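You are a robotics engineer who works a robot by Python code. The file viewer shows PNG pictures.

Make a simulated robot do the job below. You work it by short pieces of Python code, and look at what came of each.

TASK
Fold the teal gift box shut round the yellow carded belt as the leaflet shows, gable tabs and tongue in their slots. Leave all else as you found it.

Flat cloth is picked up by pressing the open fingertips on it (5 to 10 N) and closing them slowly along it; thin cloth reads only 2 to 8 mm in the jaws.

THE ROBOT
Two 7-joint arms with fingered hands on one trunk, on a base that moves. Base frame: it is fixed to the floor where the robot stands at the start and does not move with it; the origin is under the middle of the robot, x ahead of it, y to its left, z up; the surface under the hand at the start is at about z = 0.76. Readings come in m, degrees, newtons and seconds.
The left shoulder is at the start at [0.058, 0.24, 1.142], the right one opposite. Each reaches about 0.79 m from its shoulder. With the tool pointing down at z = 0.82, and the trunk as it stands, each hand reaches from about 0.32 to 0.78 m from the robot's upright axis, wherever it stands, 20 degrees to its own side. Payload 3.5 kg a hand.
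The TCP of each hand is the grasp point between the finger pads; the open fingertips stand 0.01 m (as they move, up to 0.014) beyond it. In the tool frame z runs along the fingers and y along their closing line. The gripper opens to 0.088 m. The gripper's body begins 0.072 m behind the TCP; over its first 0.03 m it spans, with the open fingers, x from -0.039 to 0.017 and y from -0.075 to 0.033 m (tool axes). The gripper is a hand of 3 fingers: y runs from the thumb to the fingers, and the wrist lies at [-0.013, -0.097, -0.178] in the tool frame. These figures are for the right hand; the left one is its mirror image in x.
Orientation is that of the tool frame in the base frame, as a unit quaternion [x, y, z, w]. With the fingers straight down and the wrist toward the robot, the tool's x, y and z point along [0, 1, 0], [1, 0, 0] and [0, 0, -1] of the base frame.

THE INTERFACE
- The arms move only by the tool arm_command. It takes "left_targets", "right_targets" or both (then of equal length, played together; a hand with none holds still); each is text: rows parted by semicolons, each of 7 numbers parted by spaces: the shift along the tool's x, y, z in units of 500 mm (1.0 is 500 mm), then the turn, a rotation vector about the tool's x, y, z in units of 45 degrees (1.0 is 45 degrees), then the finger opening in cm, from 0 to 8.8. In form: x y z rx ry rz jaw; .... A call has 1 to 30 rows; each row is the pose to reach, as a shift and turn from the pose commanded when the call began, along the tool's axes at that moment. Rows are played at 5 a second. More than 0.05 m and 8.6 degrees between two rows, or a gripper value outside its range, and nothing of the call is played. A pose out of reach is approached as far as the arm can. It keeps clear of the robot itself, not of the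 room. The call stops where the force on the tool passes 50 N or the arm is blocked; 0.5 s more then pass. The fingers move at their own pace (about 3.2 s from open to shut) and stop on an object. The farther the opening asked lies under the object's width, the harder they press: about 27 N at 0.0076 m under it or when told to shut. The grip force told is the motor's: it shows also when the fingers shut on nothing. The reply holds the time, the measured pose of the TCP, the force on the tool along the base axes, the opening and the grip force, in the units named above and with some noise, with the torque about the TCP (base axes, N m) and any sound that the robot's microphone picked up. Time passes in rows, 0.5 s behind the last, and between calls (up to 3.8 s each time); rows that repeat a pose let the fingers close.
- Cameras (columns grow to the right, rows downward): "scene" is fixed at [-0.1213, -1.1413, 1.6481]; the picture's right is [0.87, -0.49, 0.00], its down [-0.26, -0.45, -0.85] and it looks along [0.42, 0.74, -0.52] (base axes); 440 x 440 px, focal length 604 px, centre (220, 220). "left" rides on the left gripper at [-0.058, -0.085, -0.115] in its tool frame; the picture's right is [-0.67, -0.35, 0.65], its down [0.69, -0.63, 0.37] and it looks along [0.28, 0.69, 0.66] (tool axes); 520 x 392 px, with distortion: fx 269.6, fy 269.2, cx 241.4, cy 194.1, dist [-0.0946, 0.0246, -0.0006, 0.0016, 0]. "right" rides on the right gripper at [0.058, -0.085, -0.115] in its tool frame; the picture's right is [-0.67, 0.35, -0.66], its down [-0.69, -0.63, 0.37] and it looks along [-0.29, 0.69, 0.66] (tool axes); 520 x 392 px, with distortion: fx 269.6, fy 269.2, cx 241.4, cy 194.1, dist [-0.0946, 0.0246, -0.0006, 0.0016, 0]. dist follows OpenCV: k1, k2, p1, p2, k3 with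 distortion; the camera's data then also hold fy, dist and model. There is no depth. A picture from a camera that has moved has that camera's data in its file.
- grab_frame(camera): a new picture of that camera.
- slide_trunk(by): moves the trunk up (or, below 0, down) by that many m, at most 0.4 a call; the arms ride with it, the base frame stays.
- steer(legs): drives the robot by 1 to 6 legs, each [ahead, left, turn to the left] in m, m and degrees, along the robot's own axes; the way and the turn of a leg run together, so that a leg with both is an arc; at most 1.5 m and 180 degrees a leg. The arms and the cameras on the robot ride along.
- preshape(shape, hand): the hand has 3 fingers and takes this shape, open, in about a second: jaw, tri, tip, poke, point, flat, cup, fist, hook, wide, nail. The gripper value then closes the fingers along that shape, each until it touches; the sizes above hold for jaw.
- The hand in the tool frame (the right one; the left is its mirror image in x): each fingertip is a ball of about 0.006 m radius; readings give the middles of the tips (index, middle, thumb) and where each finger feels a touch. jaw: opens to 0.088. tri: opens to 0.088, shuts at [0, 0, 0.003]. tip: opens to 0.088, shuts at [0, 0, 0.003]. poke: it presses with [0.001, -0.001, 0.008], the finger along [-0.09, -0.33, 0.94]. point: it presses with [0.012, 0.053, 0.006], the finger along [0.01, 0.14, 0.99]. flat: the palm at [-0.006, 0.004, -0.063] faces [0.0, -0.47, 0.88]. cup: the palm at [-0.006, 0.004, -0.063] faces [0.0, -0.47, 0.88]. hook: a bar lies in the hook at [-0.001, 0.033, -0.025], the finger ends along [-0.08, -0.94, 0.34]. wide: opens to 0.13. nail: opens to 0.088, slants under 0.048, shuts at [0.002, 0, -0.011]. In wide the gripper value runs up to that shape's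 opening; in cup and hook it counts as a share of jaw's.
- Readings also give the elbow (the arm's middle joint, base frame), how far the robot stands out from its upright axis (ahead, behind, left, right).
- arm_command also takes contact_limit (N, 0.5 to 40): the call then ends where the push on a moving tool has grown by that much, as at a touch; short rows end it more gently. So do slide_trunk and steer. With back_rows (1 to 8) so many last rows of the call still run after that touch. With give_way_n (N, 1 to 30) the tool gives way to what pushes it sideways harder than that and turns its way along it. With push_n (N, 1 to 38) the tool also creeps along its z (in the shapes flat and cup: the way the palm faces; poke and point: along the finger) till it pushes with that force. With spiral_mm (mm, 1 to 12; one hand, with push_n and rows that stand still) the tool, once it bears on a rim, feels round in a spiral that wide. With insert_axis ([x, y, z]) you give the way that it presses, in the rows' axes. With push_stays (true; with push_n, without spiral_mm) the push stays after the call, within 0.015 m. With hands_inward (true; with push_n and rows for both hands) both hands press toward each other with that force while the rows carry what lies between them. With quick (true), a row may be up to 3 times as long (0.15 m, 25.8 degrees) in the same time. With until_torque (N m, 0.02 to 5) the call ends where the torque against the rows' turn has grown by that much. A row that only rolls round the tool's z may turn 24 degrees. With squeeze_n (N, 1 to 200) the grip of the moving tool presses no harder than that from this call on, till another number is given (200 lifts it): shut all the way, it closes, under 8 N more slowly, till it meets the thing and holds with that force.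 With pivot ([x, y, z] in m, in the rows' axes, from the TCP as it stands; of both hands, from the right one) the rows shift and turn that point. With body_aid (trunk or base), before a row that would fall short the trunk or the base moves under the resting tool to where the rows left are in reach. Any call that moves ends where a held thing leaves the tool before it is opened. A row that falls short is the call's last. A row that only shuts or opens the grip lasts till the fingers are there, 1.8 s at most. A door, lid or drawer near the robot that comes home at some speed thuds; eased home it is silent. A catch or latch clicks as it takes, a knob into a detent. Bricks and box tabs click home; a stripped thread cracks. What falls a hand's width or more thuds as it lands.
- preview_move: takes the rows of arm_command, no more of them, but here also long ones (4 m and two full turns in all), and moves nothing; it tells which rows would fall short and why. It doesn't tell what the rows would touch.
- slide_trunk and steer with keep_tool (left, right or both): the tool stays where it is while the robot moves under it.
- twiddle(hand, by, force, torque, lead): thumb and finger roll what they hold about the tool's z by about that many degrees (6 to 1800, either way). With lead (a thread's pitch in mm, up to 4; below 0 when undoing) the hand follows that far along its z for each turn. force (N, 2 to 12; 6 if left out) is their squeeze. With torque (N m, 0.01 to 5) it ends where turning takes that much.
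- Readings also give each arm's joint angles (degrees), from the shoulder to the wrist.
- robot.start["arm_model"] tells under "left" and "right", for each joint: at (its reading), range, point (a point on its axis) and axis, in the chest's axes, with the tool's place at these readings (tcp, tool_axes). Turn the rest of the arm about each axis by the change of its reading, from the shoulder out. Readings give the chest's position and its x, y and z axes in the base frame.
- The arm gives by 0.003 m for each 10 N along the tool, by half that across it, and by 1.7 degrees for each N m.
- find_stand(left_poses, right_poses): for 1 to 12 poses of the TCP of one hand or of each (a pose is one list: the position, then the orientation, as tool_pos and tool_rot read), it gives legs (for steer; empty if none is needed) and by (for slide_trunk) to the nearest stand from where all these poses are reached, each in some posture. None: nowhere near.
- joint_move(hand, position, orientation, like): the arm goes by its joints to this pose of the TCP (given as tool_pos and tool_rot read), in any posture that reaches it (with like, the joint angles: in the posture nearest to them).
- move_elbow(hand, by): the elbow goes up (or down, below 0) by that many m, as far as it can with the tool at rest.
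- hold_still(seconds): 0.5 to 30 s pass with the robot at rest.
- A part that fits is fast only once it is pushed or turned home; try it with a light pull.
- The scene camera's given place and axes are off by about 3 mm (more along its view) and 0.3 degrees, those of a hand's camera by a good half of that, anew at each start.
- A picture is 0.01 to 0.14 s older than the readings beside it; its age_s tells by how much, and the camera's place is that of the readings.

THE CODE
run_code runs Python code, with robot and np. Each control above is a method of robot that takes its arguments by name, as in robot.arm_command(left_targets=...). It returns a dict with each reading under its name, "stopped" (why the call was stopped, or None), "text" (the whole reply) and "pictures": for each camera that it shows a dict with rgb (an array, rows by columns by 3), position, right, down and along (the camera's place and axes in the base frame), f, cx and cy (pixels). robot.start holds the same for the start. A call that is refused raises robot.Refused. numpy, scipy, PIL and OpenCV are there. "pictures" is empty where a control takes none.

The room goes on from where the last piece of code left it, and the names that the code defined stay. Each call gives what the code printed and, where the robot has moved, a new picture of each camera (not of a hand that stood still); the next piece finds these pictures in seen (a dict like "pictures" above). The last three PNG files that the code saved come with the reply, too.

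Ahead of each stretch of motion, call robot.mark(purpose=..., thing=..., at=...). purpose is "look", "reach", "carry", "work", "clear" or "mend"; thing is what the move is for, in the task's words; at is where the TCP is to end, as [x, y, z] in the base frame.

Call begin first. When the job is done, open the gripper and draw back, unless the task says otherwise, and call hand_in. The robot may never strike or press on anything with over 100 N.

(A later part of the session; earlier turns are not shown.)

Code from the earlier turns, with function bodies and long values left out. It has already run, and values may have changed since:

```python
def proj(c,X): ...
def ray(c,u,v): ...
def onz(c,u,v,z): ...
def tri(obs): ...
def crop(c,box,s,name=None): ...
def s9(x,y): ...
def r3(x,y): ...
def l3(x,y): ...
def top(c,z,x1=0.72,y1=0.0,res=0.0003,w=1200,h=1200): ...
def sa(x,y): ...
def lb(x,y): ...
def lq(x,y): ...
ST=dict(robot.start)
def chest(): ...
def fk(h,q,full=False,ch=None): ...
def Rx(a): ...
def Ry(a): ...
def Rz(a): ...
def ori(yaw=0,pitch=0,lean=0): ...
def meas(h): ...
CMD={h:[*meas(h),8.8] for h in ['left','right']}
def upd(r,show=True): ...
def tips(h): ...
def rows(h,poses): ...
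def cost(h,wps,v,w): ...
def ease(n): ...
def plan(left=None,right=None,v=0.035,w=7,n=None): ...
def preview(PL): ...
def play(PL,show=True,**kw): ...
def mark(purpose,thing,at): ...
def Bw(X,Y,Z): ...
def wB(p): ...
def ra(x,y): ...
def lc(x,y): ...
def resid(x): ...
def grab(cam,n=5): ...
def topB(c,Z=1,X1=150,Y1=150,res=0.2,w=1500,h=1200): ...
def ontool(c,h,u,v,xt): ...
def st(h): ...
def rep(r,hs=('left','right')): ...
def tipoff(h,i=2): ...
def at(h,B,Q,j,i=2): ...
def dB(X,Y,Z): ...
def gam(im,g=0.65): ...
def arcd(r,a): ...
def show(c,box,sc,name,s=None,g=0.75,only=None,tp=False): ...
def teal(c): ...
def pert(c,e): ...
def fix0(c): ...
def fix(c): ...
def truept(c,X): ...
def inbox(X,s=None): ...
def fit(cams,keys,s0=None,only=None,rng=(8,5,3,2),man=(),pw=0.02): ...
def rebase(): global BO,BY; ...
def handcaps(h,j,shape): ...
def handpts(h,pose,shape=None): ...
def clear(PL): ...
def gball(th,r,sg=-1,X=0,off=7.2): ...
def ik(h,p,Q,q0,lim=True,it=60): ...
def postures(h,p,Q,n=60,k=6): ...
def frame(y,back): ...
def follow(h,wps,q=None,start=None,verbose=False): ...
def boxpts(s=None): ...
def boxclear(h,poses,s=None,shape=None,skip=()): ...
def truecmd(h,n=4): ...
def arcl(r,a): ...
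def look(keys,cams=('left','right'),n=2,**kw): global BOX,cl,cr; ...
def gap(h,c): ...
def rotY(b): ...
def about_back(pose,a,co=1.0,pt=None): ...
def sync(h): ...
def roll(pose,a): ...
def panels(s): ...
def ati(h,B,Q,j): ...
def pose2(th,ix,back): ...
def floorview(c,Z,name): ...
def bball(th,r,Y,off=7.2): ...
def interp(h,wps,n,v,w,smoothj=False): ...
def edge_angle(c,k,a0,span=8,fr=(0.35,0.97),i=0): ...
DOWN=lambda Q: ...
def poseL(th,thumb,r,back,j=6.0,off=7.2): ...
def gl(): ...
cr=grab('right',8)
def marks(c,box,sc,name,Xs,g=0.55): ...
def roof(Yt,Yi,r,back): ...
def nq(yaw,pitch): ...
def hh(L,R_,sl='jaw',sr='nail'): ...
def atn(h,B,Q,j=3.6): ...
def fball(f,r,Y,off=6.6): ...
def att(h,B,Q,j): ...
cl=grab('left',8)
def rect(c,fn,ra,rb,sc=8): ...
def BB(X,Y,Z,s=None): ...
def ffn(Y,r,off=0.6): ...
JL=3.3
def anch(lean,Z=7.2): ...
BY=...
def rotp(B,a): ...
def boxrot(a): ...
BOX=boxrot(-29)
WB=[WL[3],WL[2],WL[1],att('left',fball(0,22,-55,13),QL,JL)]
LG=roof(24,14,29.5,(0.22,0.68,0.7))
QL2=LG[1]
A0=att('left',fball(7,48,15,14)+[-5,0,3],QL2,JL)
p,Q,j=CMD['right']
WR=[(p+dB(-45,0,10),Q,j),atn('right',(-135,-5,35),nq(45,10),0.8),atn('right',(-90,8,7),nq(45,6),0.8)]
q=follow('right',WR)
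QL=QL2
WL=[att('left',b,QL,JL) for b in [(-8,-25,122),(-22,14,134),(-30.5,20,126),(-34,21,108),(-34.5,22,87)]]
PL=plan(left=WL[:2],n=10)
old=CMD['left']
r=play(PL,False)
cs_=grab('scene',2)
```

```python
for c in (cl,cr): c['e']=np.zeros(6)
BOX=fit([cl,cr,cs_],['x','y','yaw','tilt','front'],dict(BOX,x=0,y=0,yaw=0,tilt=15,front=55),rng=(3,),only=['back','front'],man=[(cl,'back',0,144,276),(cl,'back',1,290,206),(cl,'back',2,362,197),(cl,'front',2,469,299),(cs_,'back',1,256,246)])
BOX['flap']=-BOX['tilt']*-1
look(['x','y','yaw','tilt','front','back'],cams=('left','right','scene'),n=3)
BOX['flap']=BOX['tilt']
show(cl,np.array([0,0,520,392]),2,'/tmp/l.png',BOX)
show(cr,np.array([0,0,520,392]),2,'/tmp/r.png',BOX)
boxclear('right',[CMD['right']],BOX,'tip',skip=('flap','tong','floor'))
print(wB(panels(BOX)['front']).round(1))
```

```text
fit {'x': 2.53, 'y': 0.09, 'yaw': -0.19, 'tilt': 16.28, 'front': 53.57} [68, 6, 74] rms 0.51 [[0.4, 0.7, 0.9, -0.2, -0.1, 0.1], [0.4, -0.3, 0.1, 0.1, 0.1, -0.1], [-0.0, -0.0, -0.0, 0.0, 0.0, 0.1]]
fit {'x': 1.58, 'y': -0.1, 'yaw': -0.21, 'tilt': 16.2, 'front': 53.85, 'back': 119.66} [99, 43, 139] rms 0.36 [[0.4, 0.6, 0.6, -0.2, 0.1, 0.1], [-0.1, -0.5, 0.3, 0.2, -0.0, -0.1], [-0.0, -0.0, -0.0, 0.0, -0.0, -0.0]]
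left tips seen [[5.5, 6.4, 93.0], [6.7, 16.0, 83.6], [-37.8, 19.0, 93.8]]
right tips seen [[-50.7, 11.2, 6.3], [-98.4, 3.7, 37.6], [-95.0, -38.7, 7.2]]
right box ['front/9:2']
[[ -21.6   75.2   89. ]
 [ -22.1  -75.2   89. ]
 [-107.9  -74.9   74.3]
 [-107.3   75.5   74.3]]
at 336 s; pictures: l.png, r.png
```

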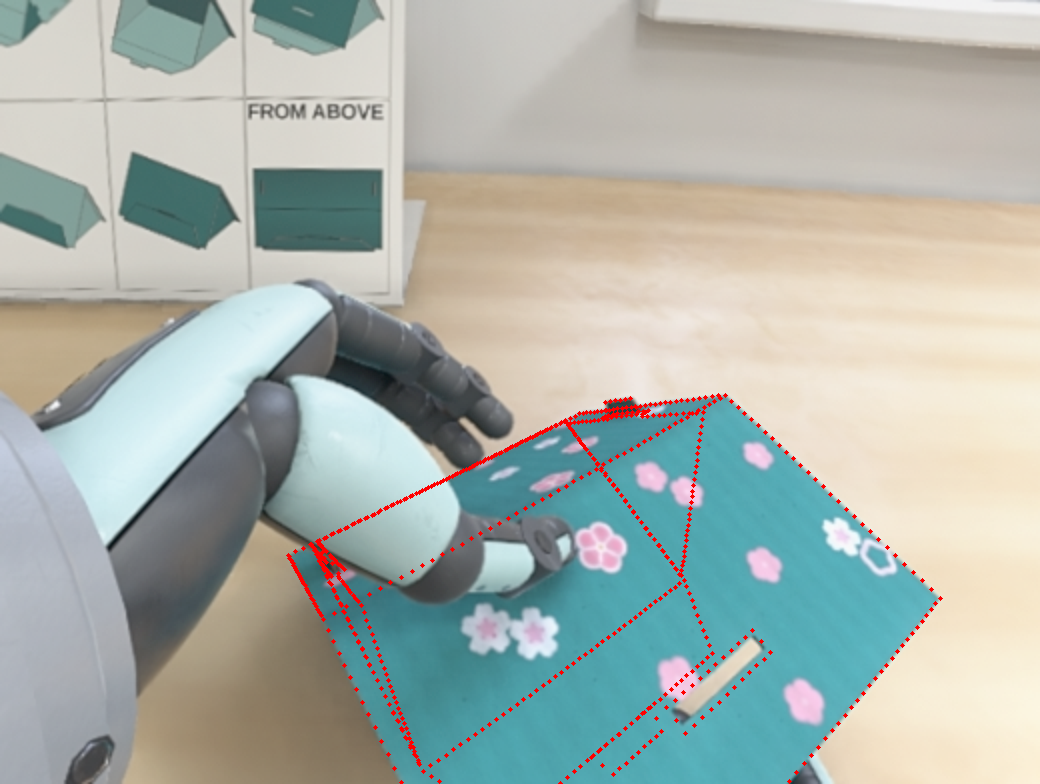

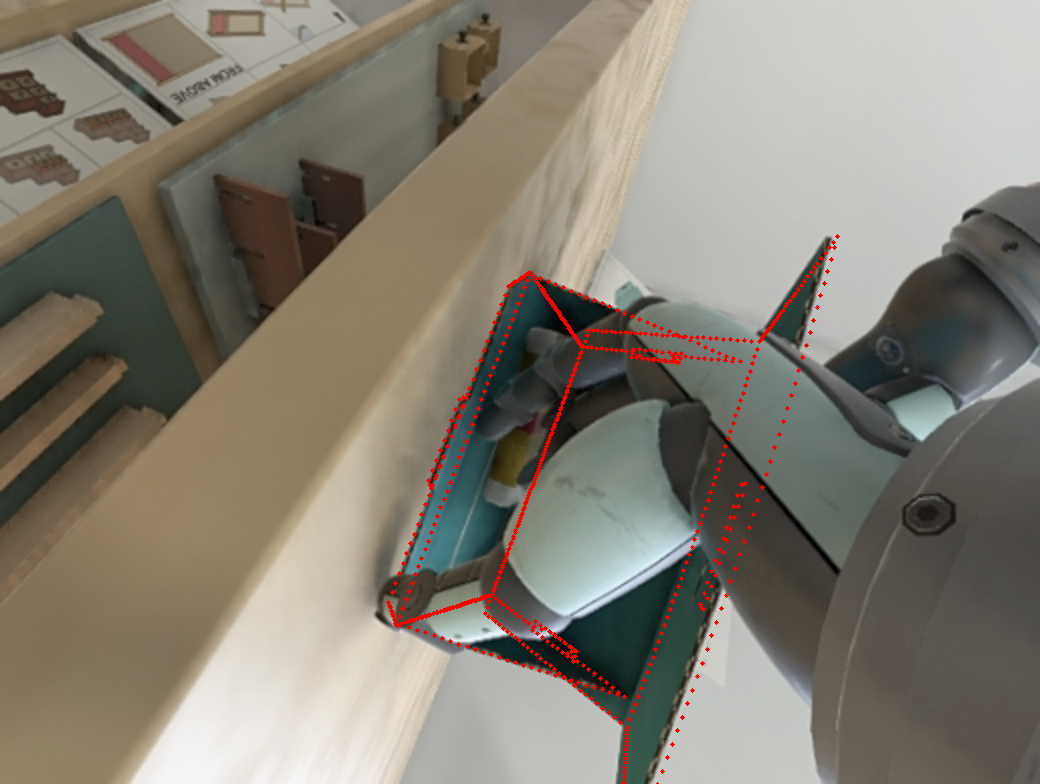

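```python
p,Q,j=CMD['left']
WL=[(p+dB(11.8,0,-2),Q,j),(p+dB(23,0,-7.5),Q,j)]
mark('work','front panel of the gift box',WL[-1][0])
r=play(plan(left=WL,n=8),False);rep(r)
BOX.update(tilt=1,flap=0,front=56);look(['x','y','yaw','tilt','front'],cams=('left','right','scene'),n=2,rng=(14,8,5,3,2))
show(cl,np.array([0,0,520,392]),2,'/tmp/l.png',BOX)
```

```text
t 338.6 stopped: None {'right_still pressing with': 8}
left TCP [ 8.9 18.2 83.1] cmd [11.4 18.6 81.6] F [-3.1, -0.9, 3.0] M [-0.02, 0.05, -0.06] w 0.0319 0.0
   tips [[29.8, 7.0, 83.9], [31.0, 16.6, 74.4], [-15.0, 20.2, 81.8]] touch [None, None, [0.0027, -0.0256, 0.0097]] q [32.3, 16.8, -41.3, 106.7, 17.1, -76.7, 121.1] elb [0.2066, 0.2885, 0.8815]
right TCP [-72.5 -13.    7.9] cmd [-74.2 -13.3   7.4] F [-0.5, -0.8, 9.3] M [0.35, -0.06, 0.01] w 0.0542 0.0
   tips [[-49.3, 10.3, 5.8], [-96.3, 3.1, 37.8], [-93.3, -39.3, 7.2]] touch [[0.0027, 0.0363, 0.0091], [-0.0159, 0.0298, -0.0584], None] q [19.7, 38.3, -43.6, 112.0, 23.4, -36.6, -33.1] elb [0.1432, -0.4039, 0.9019]
fit {'x': 2.54, 'y': 0.32, 'yaw': -1.55, 'tilt': 0.11, 'front': 73.86} [88, 35, 134] rms 0.44 [[0.2, 0.5, 0.3, -0.1, 0.0, -0.0], [0.4, 0.1, 0.1, 0.0, 0.1, -0.0], [-0.0, -0.0, -0.0, 0.1, -0.0, 0.1]]
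left tips seen [[26.7, 7.3, 83.2], [27.7, 16.9, 73.7], [-18.4, 19.2, 81.2]]
right tips seen [[-51.9, 8.9, 6.5], [-98.8, 0.3, 38.4], [-94.5, -41.9, 7.9]]
at 339 s; pictures: scene, left, l.png
```

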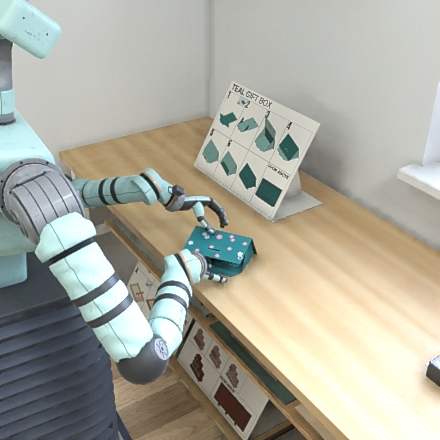

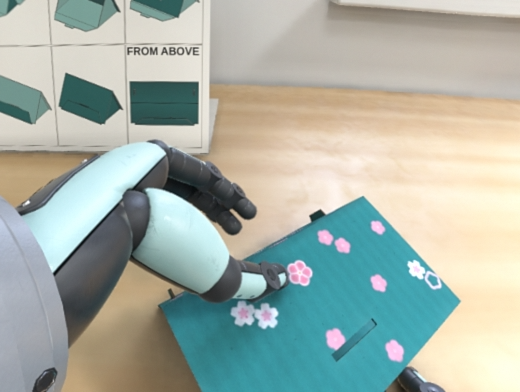

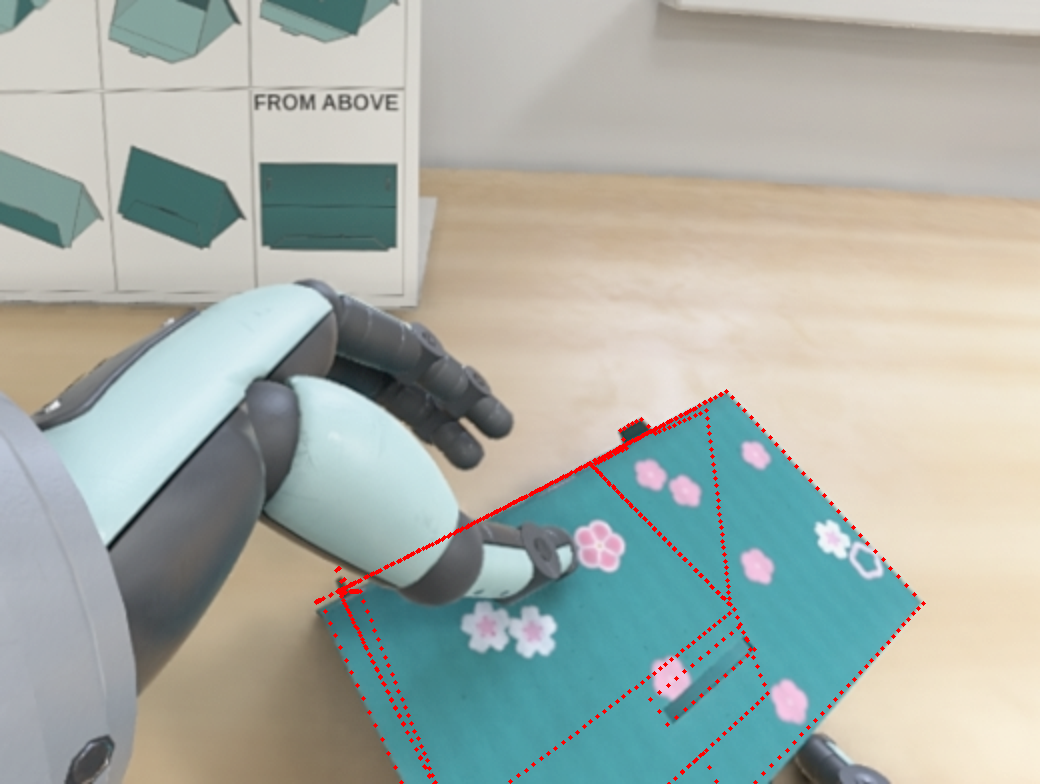

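```python
rebase();sync('right')
p,Q,j=CMD['right']
SB=atn('right',(-138,-5,40),nq(45,10),0.8)
WR=[(p+dB(-2,0,4),Q,j),(p+dB(-20,0,6),Q,j),(p+dB(-50,0,10),Q,j),(SB[0],SB[1],j)]
PL=plan(right=WR,v=0.012,w=6);print(len(PL['right']));clear(PL);boxclear('right',PL['right'],BOX,skip=('flap','tong','floor'))
mark('clear','flap of the gift box',SB[0])
r=play(PL,False);rep(r)
look(['x','y','yaw','tilt','front'],cams=('left','right','scene'),n=2)
show(cr,np.array([0,0,520,392]),2,'/tmp/r.png',BOX)
```

```text
right true cmd [-75.2 -16.6   3.9] mine [-76.3 -15.7   7.4] meas [-74.7 -15.4   7.9]
16
hand-hand [64, 70, 79, 89, 96, 98, 99, 99, 97, 95, 92, 89, 85, 81, 77, 75]
right table [0, 0, 1, 2, 4, 6, 6, 7, 8, 9, 10, 11, 12, 13, 14, 15]
right box ['front/9:5', 'front/8:11', 'front/8:19', 'front/7:27', 'front/7:35', 'front/7:37', 'front/7:36', 'front/7:35', 'front/7:33', 'front/7:32', 'front/4:30', 'front/4:27', 'front/4:24', 'front/4:21', 'front/4:17', 'front/4:16']
t 342.3 stopped: None {}
left TCP [ 7.9 17.2 83. ] cmd [ 8.3 18.5 81.6] F [0.9, 0.1, 1.2] M [0.05, 0.04, -0.02] w 0.0332 0.1
   tips [[29.1, 6.5, 83.9], [30.1, 16.2, 74.4], [-16.1, 21.2, 81.4]] touch [None, None, [0.0047, -0.0254, 0.0095]] q [32.3, 16.7, -41.3, 106.9, 17.0, -77.1, 121.1] elb [0.2059, 0.2868, 0.8814]
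right TCP [-128.3    3.4   30.5] cmd [-128.6    2.9   30. ] F [0.1, -0.5, 0.1] M [-0.02, -0.03, 0.02] w 0.055 0.1
   tips [[-105.0, 26.6, 32.1], [-130.0, -8.7, 70.1], [-151.3, -19.9, 23.7]] touch None q [40.2, 54.9, -51.7, 108.3, 99.5, -51.8, -26.2] elb [0.2224, -0.4519, 0.9946]
fit {'x': 1.82, 'y': -0.97, 'yaw': 1.23, 'tilt': 0.51, 'front': 76.42} [130, 40, 86] rms 0.42 [[0.9, 1.2, 0.3, -0.1, 0.2, -0.0], [0.7, -0.5, 0.7, 0.1, 0.1, -0.0], [0.0, -0.0, 0.0, 0.0, -0.0, 0.0]]
left tips seen [[25.9, 6.2, 82.5], [27.1, 15.8, 73.1], [-19.0, 21.9, 80.2]]
right tips seen [[-105.1, 30.6, 32.9], [-130.9, -4.2, 70.7], [-152.3, -15.0, 24.3]]
at 342 s; pictures: scene, right, r.png
```

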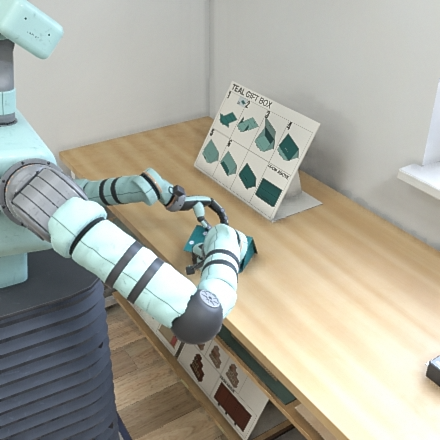

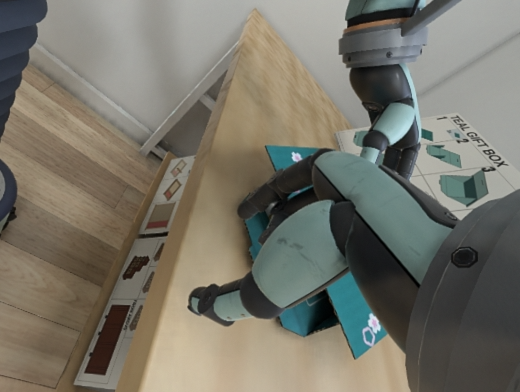

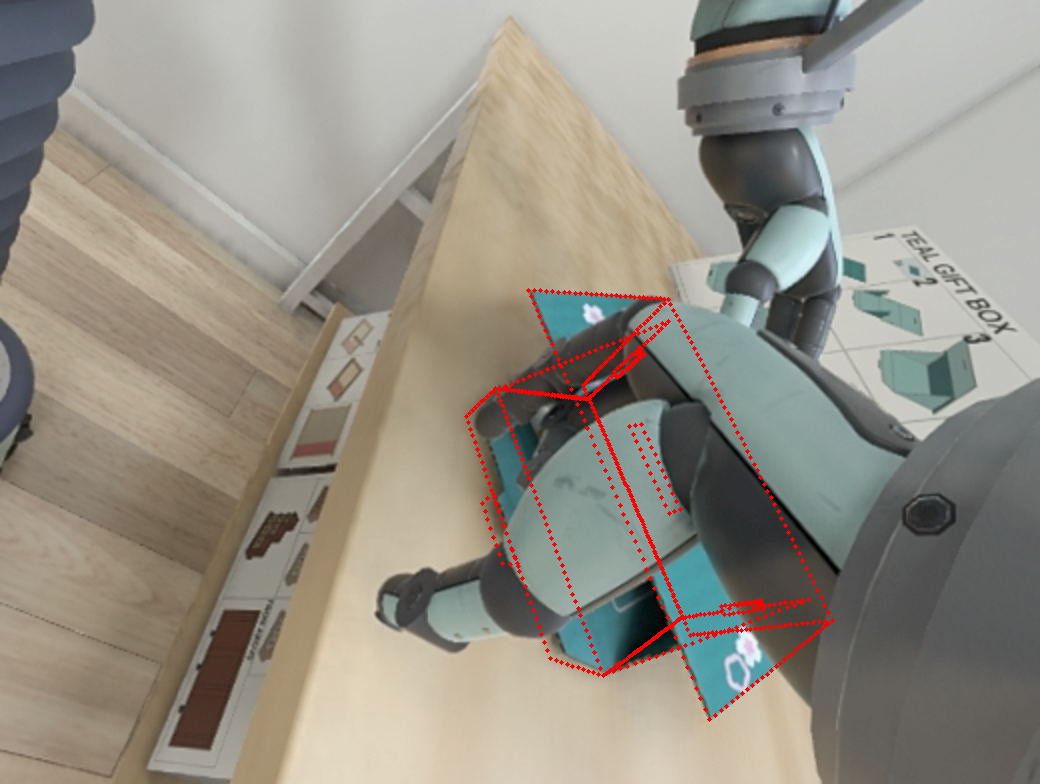

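```python
floorview(cr,7,'/tmp/f.png')
rebase()
WL=[att('left',b,QL,JL) for b in [fball(90,19,22),fball(106,20,22),(-21.5,22,57)]]
PL=plan(left=WL,n=12)
mark('work','front panel of the gift box',WL[-1][0])
r=play(PL,False,squeeze_n=10);rep(r)
BOX.update(tilt=0,flap=8,front=115);look(['x','y','yaw','front','flap'],cams=('left','right','scene'),n=2,rng=(14,8,5,3,2))
show(cr,np.array([0,0,520,392]),2,'/tmp/r.png',BOX)
show(cl,np.array([0,0,520,392]),2,'/tmp/l.png',BOX)
```

```text
Traceback (most recent call last):
  File "code114", line 1, in <module>
    floorview(cr,7,'/tmp/f.png')
    ~~~~~~~~~^^^^^^^^^^^^^^^^^^^
  File "code65", line 6, in floorview
    im=rect(fix(c),O,M@[0,-0.0002,0],M@[-0.0002,0,0],800,500).copy()
       ~~~~^^^^^^^^^^^^^^^^^^^^^^^^^^^^^^^^^^^^^^^^^^^^^^^^^^
TypeError: rect() takes from 4 to 5 positional arguments but 6 were given
at 342 s; pictures: none, as the robot has not moved
```

```python
rebase()
WL=[att('left',b,QL,JL) for b in [fball(90,19,22),fball(106,20,22),(-21.5,22,57)]]
PL=plan(left=WL,n=12)
mark('work','front panel of the gift box',WL[-1][0])
r=play(PL,False,squeeze_n=10);rep(r)
BOX.update(tilt=0,flap=8,front=115);look(['x','y','yaw','front','flap'],cams=('left','right','scene'),n=2,rng=(14,8,5,3,2))
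show(cr,np.array([0,0,520,392]),2,'/tmp/r.png',BOX)
show(cl,np.array([0,0,520,392]),2,'/tmp/l.png',BOX)
```

```text
t 345.2 stopped: None {}
left TCP [ 0.7 15.8 60.9] cmd [ 1.4 18.7 59.1] F [0.3, -0.3, 3.0] M [0.01, -0.01, 0.03] w 0.0327 0.0
   tips [[21.7, 4.7, 61.9], [24.0, 14.4, 53.1], [-21.3, 19.4, 57.7]] touch [None, [0.011, 0.0215, 0.0077], [0.0038, -0.0189, 0.0037]] q [30.8, 16.0, -42.9, 104.1, 12.7, -72.9, 121.4] elb [0.2013, 0.2903, 0.8778]
right TCP [-130.     7.    30.3] cmd [-130.4    6.7   30. ] F [-0.3, -0.5, -1.0] M [-0.01, 0.02, 0.04] w 0.055 0.0
   tips [[-106.2, 29.7, 31.9], [-131.9, -4.9, 69.9], [-153.5, -15.8, 23.6]] touch None q [40.2, 54.9, -51.7, 108.3, 99.4, -51.7, -26.2] elb [0.2224, -0.4519, 0.9946]
fit {'x': -0.48, 'y': -0.02, 'yaw': 0.37, 'front': 111.12, 'flap': 8.77} [109, 36, 61] rms 0.37 [[0.4, 0.3, 0.1, -0.1, 0.0, 0.0], [0.0, -0.2, 0.3, 0.1, -0.0, 0.0], [-0.0, -0.0, 0.0, 0.0, -0.0, 0.0]]
left tips seen [[21.7, 4.3, 61.5], [24.1, 14.0, 52.7], [-21.1, 19.3, 57.4]]
right tips seen [[-105.4, 31.0, 31.9], [-131.3, -3.5, 69.9], [-152.9, -14.3, 23.5]]
at 345 s; pictures: scene, left, r.png, l.png
```

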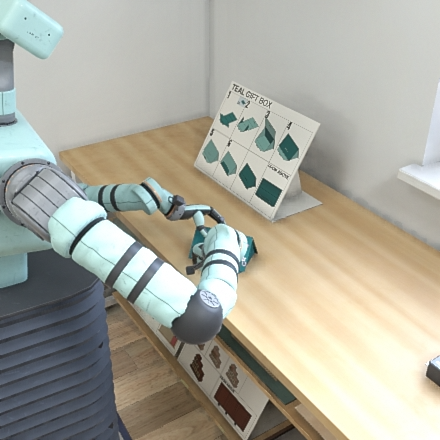

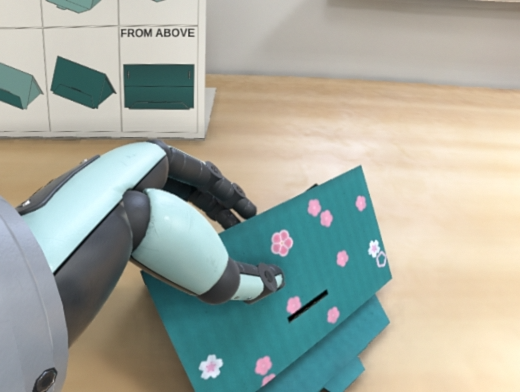

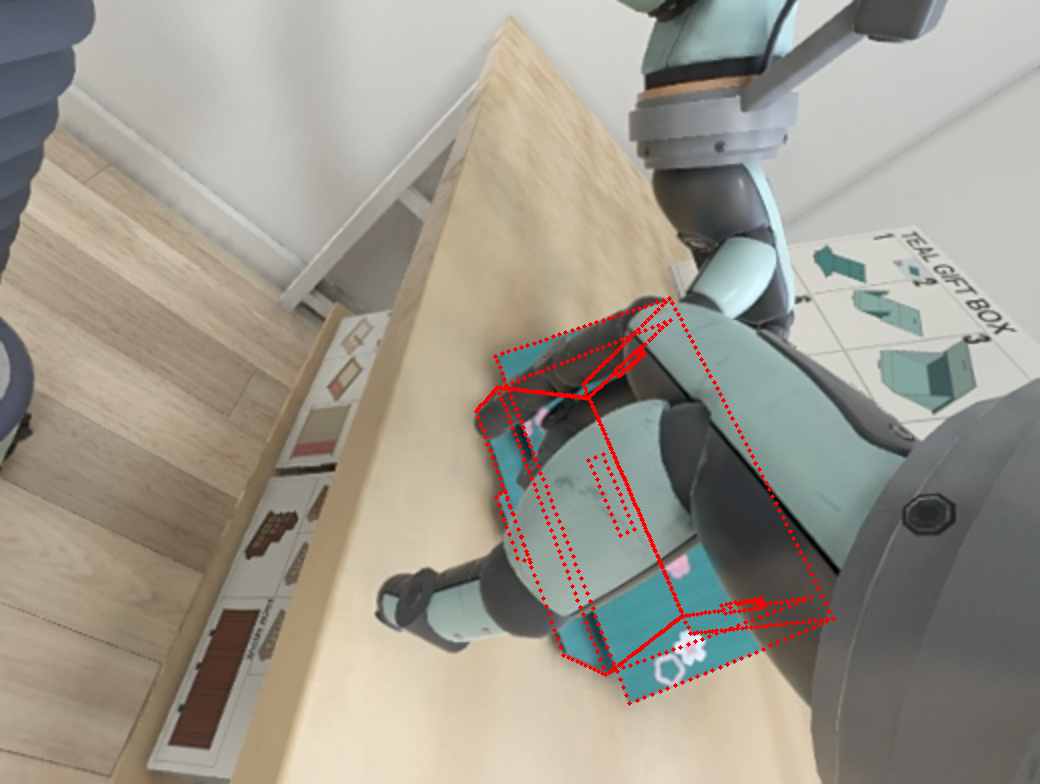

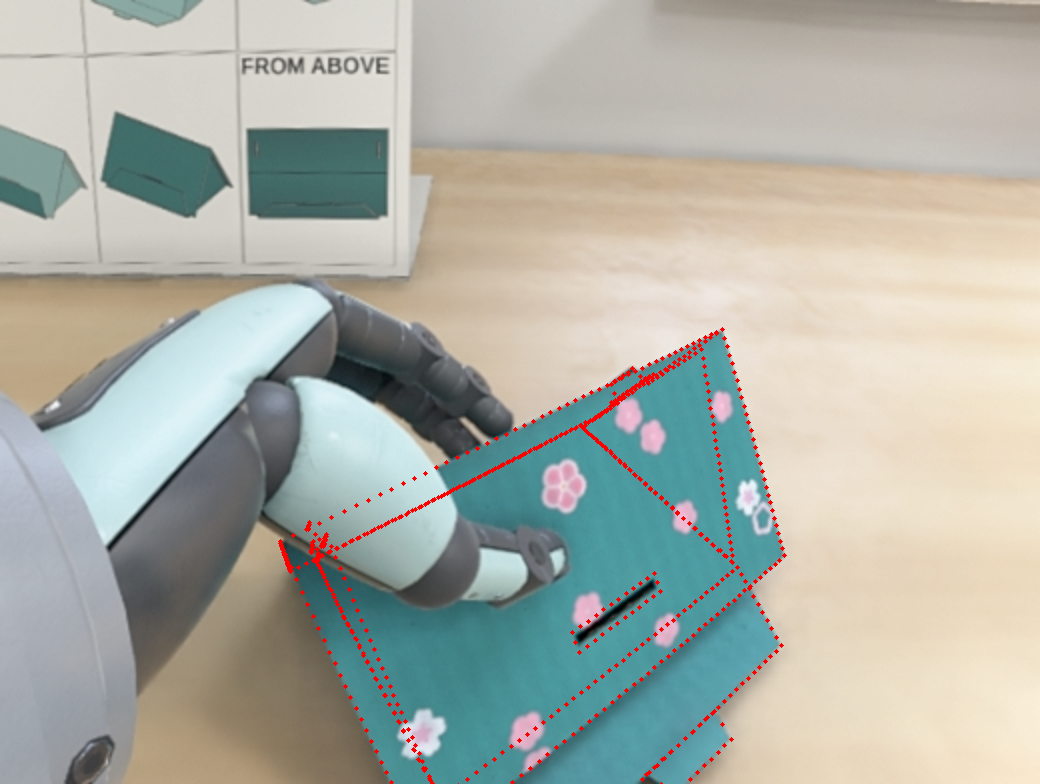

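```python
p,Q,j=CMD['left'];T=(p+dB(0,0,-8),Q,j)
mark('work','front panel of the gift box, held shut',T[0])
PL=plan(left=[T],n=4);PL['left']+=[T]*3
r=play(PL,False,push_n=11,push_stays=True,insert_axis=DOWN(Q));rep(r,('left',))
BOX.update(front=119);look(['x','y','yaw','front','flap'],cams=('left','right','scene'),n=2)
rebase()
def att(h,B,Q,j): return (Bw(*B)-Q@np.array([0,-(j*0.005+0.0065),0.003]),Q,j)
QT=nq(40,25);JT=1.3
WR=[att('right',(-118,-2,20),QT,JT),att('right',(-95,3,9),QT,JT)]
PL=plan(right=WR,n=10);preview(PL);clear(PL);boxclear('right',PL['right'],BOX)
print([hh(CMD['left'],att('right',b,q_,JT),'jaw','tip') for b,q_ in [((-77,3,15),QT),((-55,-20,28),nq(40,30)),((-46,-16,22),nq(40,38)),((-41,-16,21),nq(40,45))]])
mark('reach','tongue of the gift box',WR[-1][0])
r=play(PL,False,squeeze_n=200);rep(r)
look(['x','y','yaw','front','flap','tong'],cams=('left','right'),n=3)
show(cr,np.array([130,110,390,392]),4,'/tmp/r.png',BOX,only=['flap','tong','front'])
show(cl,np.array([200,200,440,392]),4,'/tmp/l.png',BOX,only=['flap','tong','front'])
```

```text
left true cmd [-0.4 15.8 48.6] mine [ 1.4 18.7 51.1] meas [ 1.2 15.8 51. ]
t 347.1 stopped: None {'left_mean force': [2.09, 1.46, 8.97], 'left_still pressing with': 11, 'right_mean force': [-0.02, -0.02, 0.01]}
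left TCP [ 1.2 15.8 51. ] cmd [-0.4 15.8 48.6] F [0.0, 1.0, 8.6] M [0.01, -0.04, 0.0] w 0.0353 5.3
   tips [[20.5, 5.8, 52.3], [26.6, 14.3, 42.5], [-21.5, 18.6, 50.7]] touch [[-0.0043, 0.0165, 0.0048], [0.0113, 0.0232, 0.0092], [0.0002, -0.0191, 0.0028]] q [30.4, 16.1, -43.4, 102.7, 11.1, -70.7, 121.4] elb [0.1977, 0.2888, 0.8769]
fit {'x': -2.86, 'y': 0.21, 'yaw': 0.38, 'front': 120.58, 'flap': 8.37} [104, 30, 57] rms 0.37 [[0.4, 0.4, 0.3, -0.0, 0.0, 0.1], [0.1, -0.2, 0.3, 0.1, -0.0, -0.1], [-0.0, -0.0, 0.0, 0.1, -0.0, 0.0]]
left tips seen [[23.0, 5.1, 51.7], [29.2, 13.5, 41.9], [-18.9, 18.2, 50.1]]
right tips seen [[-103.3, 31.1, 32.0], [-129.2, -3.4, 70.1], [-150.8, -14.2, 23.7]]
every row is in reach
right fingertips at the last pose, as now bent (base frame): [[0.452, -0.053, 0.787], [0.448, -0.104, 0.813], [0.439, -0.113, 0.762]]
hand-hand [67, 67, 67, 66, 64, 62, 59, 51, 41, 36]
right table [18, 18, 17, 16, 16, 15, 14, 10, 5, 3]
right box ['tong/3:36', 'tong/3:36', 'tong/3:35', 'tong/3:33', 'tong/3:30', 'tong/3:27', 'tong/3:24', 'tong/3:17', 'tong/3:10', 'tong/0:7']
['21(1,4)', '15(0,3)', '10(0,3)', '10(0,3)']
t 349.6 stopped: None {'left_still pressing with': 11}
left TCP [ 3.8 15.2 50.9] cmd [ 2.6 15.6 48.6] F [-0.2, 0.1, 10.9] M [0.04, -0.08, 0.05] w 0.035 6.7
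   tips [[22.0, 4.8, 52.6], [29.2, 13.6, 42.4], [-19.4, 18.3, 49.4]] touch [[-0.0041, 0.0171, 0.0053], [0.0121, 0.0232, 0.0093], [0.0019, -0.0195, 0.0032]] q [30.3, 15.9, -43.3, 102.5, 11.0, -70.7, 121.4] elb [0.194, 0.285, 0.8741]
right TCP [-87.4  10.4  17.6] cmd [-86.9   9.8  17.2] F [1.0, 0.0, 0.1] M [-0.01, 0.01, -0.02] w 0.013 0.2
   tips [[-78.3, 18.4, 18.8], [-97.5, -7.6, 53.5], [-95.3, 3.9, 10.6]] touch None q [33.2, 45.9, -44.1, 97.3, 112.0, -45.6, -49.0] elb [0.2073, -0.4234, 0.9487]
fit {'x': -0.65, 'y': -0.52, 'yaw': -0.17, 'front': 120.61, 'flap': 9.65, 'tong': -0.0} [87, 52] rms 0.3 [[0.3, 0.3, -0.0, -0.0, 0.1, 0.1], [0.3, -0.2, 0.3, 0.1, 0.0, -0.1]]
left tips seen [[22.1, 5.1, 52.3], [29.3, 13.9, 42.1], [-19.3, 18.6, 49.1]]
right tips seen [[-77.3, 18.9, 19.3], [-96.5, -7.1, 54.0], [-94.2, 4.4, 11.1]]
at 350 s; pictures: scene, right, left, r.png, l.png
```

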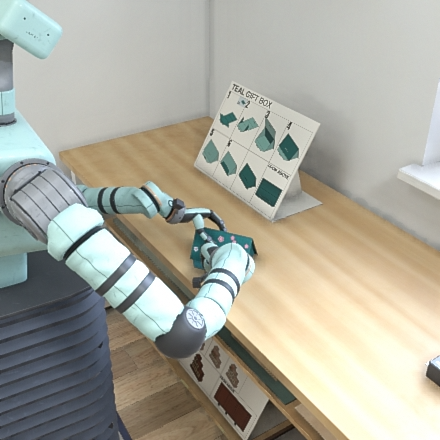

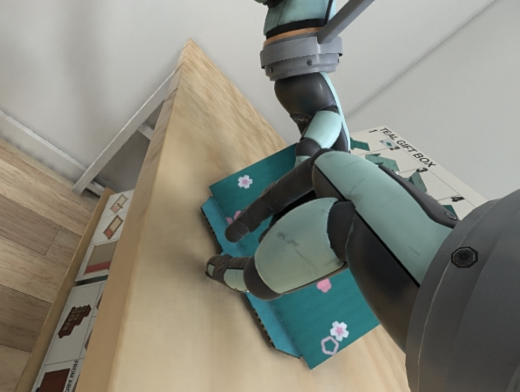

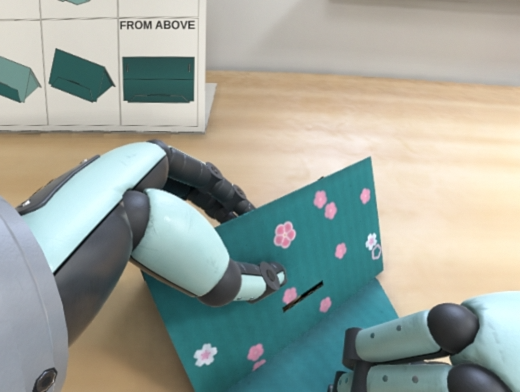

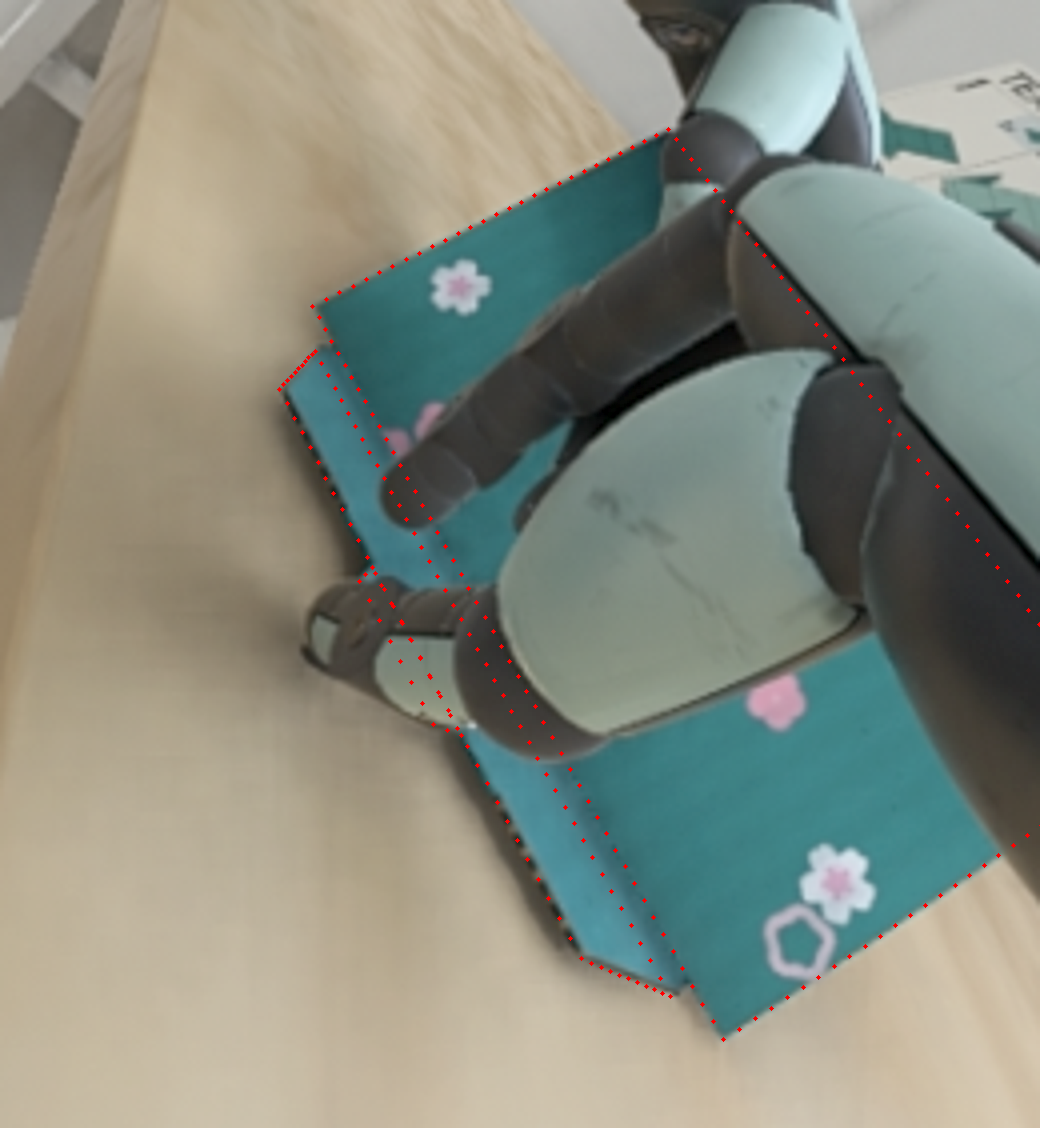

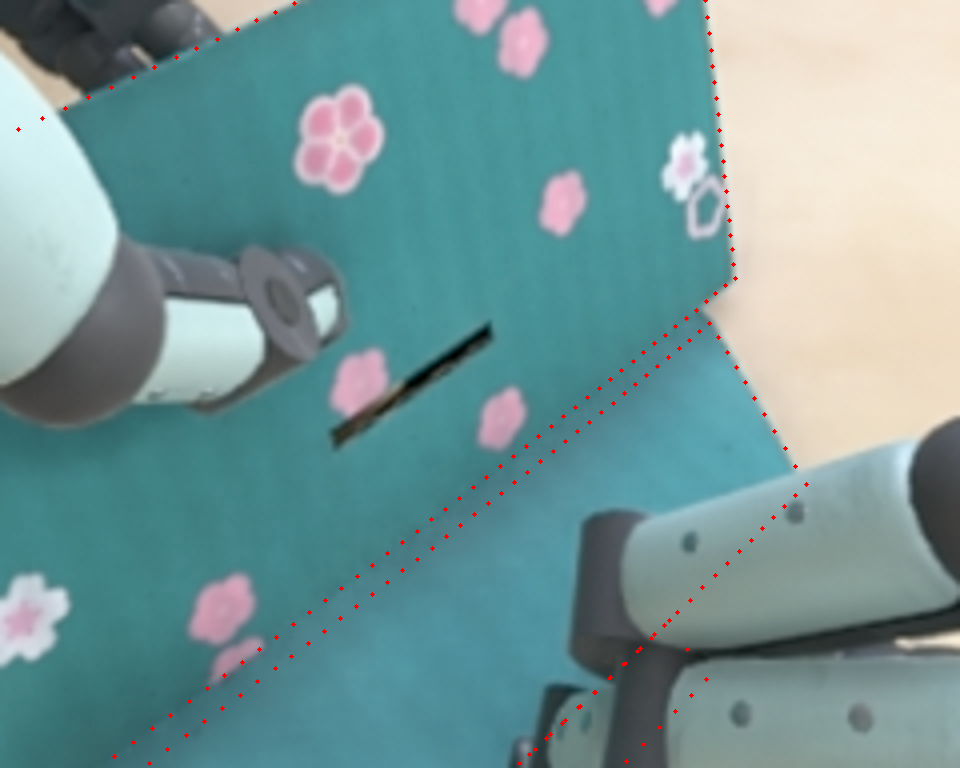

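```python
rebase()
p,Q,j=CMD['right']
WR=[(p+dB(3,-2,-3.6),Q,j),(p+dB(8.3,-2,-3.7),Q,j),(p+dB(10.8,-2,2),Q,j)]
mark('work','tongue of the gift box',WR[-1][0])
PL={'right':[(p+dB(*d),Q,j) for d in [(1,-1,-2),(3,-2,-3.6),(5.5,-2,-3.8),(7.3,-2,-3.8),(8.3,-2,-3.6),(8.9,-2,-2.5),(9.6,-2,-0.8),(10.3,-2,0.9),(10.8,-2,2)]]}
r=play(PL,False);rep(r)
def lk():
    look(['x','y','yaw','flap'],cams=('left','right'),n=3,rng=(14,8,5,3,2))
    show(cr,np.array([170,190,300,340]),7,'/tmp/r.png',None,g=0.6)
    show(cl,np.array([250,250,440,392]),5,'/tmp/l.png',None)
lk()
```

```text
t 351.8 stopped: None {'left_still pressing with': 11}
left TCP [ 4.5 16.9 49.9] cmd [ 3.2 16.1 48.6] F [-1.0, 1.8, 10.4] M [0.04, -0.01, 0.07] w 0.0354 8.1
   tips [[22.9, 6.4, 52.2], [29.5, 14.0, 41.7], [-18.7, 20.0, 48.4]] touch [[-0.0049, 0.0174, 0.0056], [0.0113, 0.0247, 0.0098], [0.0011, -0.0197, 0.0028]] q [30.3, 15.8, -43.3, 102.4, 10.9, -70.6, 121.4] elb [0.1944, 0.287, 0.8755]
right TCP [-75.7   9.8  18.7] cmd [-75.5   8.   19.2] F [-0.5, 0.4, 0.6] M [0.02, 0.03, -0.03] w 0.0125 0.0
   tips [[-66.7, 17.9, 19.9], [-85.8, -8.2, 54.6], [-83.9, 1.2, 9.9]] touch None q [34.6, 44.8, -44.2, 95.3, 112.5, -46.3, -49.1] elb [0.2142, -0.4188, 0.9515]
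fit {'x': 0.56, 'y': -0.34, 'yaw': -0.27, 'flap': 9.28} [79, 49] rms 0.3 [[-0.0, -0.1, 0.2, 0.0, 0.0, 0.0], [0.3, -0.5, -0.3, 0.1, 0.1, -0.1]]
left tips seen [[22.5, 6.7, 52.1], [29.0, 14.3, 41.6], [-19.2, 20.1, 48.3]]
right tips seen [[-67.5, 18.2, 21.0], [-86.5, -7.9, 55.6], [-84.5, 1.4, 10.9]]
at 352 s; pictures: scene, right, r.png, l.png
```

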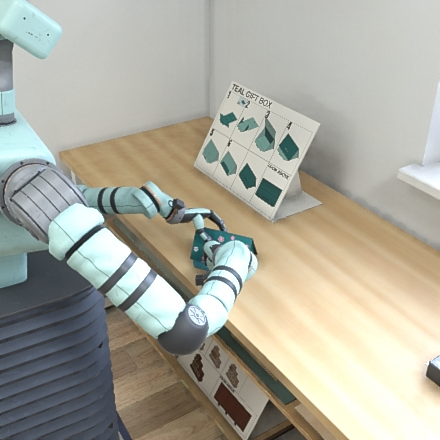

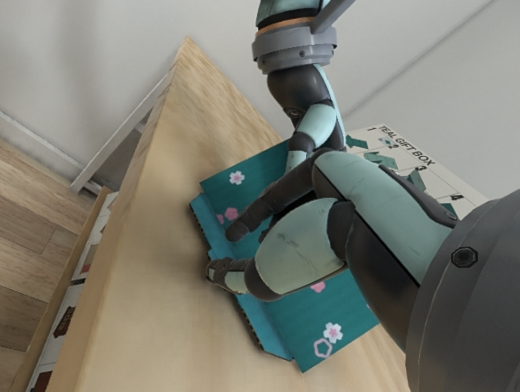

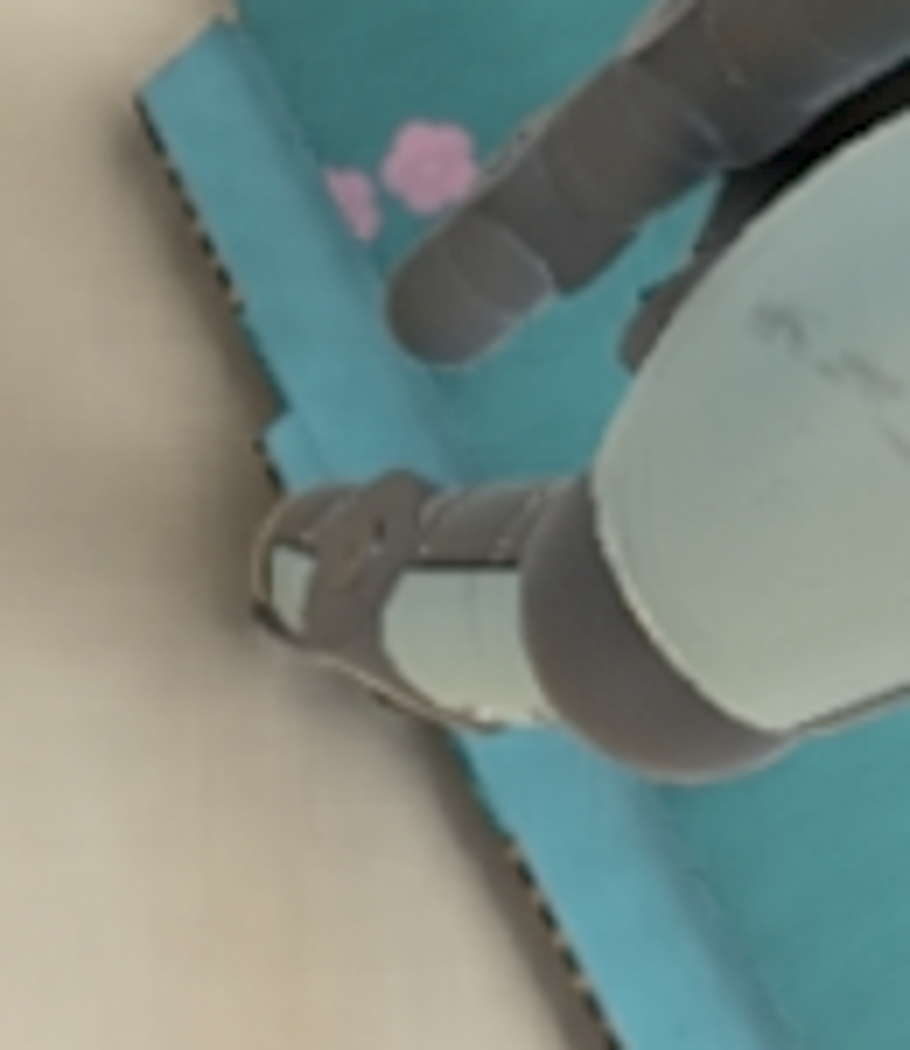

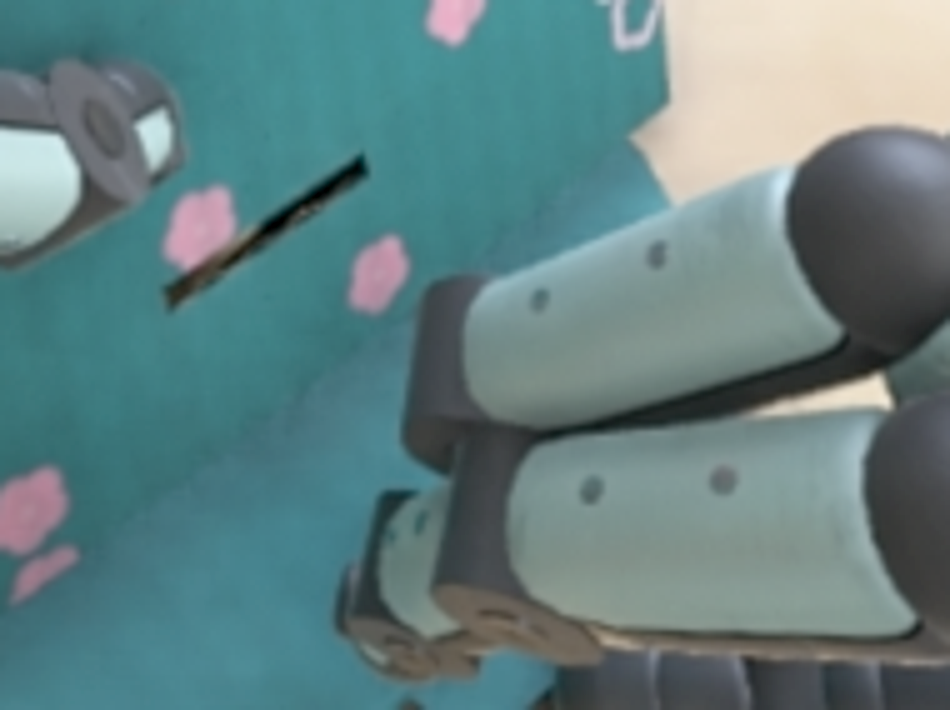

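```python
e_=cr['e'];cr=grab('right',8);cr['e']=e_
Xs=[]
for a in (-30,0,30,60,90): 
    V=panels(dict(BOX,tong=a))['tong'];Xs+=[V[3],V[2]]
Xs+=[V[0],V[1]]+list(truept(cr,tips('right')))
marks(cr,np.array([195,235,255,305]),14,'/tmp/r.png',Xs)
print(inbox(fix(cr)['position']),ST['right_fingertips'])
```

```text
[-212.49966567  -29.00298155   90.52193555] [[0.0003, 0.0115, 0.0038], [-0.0072, -0.003, -0.0407], [-0.0013, -0.0144, 0.0032]]
at 352 s; pictures: r.png
```

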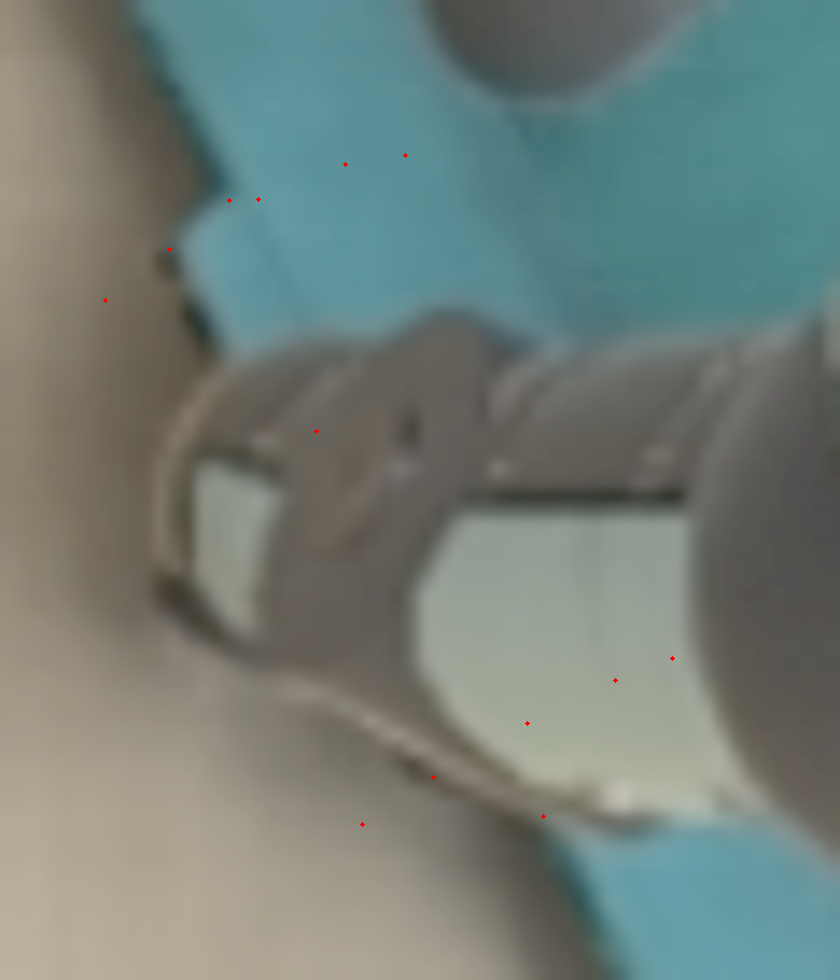

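```python
p,Q,j=CMD['right']
def steps(h,ds,**kw):
    p,Q,j=CMD[h];return play({h:[(p+dB(*d),Q,j) for d in ds]},False,**kw)
mark('work','tongue of the gift box',p+dB(1,0,-4))
r=steps('right',[(-2,0,-1),(-2.5,0,-3.5),(-1.2,0,-4.2),(0,0,-4.2),(1,0,-4.0),(1,0,-4.0),(1,0,-4.0)]);rep(r)
lk()
def tg(box=(185,225,265,315),angs=(-30,0,30,60,90,120),sc=11):
    global cr
    e_=cr['e'];cr=grab('right',6);cr['e']=e_
    Xs=[]
    for a in angs:
        V=panels(dict(BOX,tong=a))['tong'];Xs+=[V[3],V[2]]
    Xs+=[V[0],V[1]]+list(truept(cr,tips('right')))
    marks(cr,np.array(box),sc,'/tmp/r.png',Xs)
tg()
```

```text
t 353.7 stopped: None {'left_mean force': [0.55, 1.36, 11.52], 'left_still pressing with': 11, 'right_mean force': [-1.69, -2.19, 3.06]}
left TCP [ 4.3 16.7 49.9] cmd [ 3.2 16.1 48.6] F [0.1, 0.2, 10.7] M [0.03, -0.01, 0.08] w 0.0354 8.1
   tips [[22.7, 6.2, 52.2], [29.3, 13.8, 41.7], [-18.9, 19.8, 48.4]] touch [[-0.0049, 0.017, 0.0046], [0.0111, 0.0246, 0.0092], [0.0003, -0.0203, 0.0025]] q [30.4, 15.8, -43.3, 102.3, 10.9, -70.6, 121.4] elb [0.1944, 0.287, 0.8755]
right TCP [-76.   10.2  14. ] cmd [-74.5   8.   15.2] F [-2.9, -1.3, 2.4] M [-0.04, 0.03, 0.0] w 0.0142 0.1
   tips [[-67.0, 18.2, 15.2], [-86.1, -7.9, 49.9], [-85.3, 3.3, 5.9]] touch [None, None, [0.0007, -0.0156, 0.0083]] q [34.7, 44.2, -44.3, 94.5, 112.3, -46.3, -49.4] elb [0.2132, -0.4179, 0.946]
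fit {'x': 0.13, 'y': -0.39, 'yaw': -0.44, 'flap': 0.94} [78, 48] rms 0.33 [[0.1, -0.1, 0.1, -0.0, 0.0, 0.0], [0.1, -0.2, -0.0, 0.1, -0.0, -0.0]]
left tips seen [[22.4, 6.6, 52.1], [29.0, 14.3, 41.6], [-19.2, 19.9, 48.3]]
right tips seen [[-67.4, 18.4, 15.5], [-86.2, -7.8, 50.2], [-85.5, 3.3, 6.1]]
at 354 s; pictures: scene, right, l.png, r.png
```

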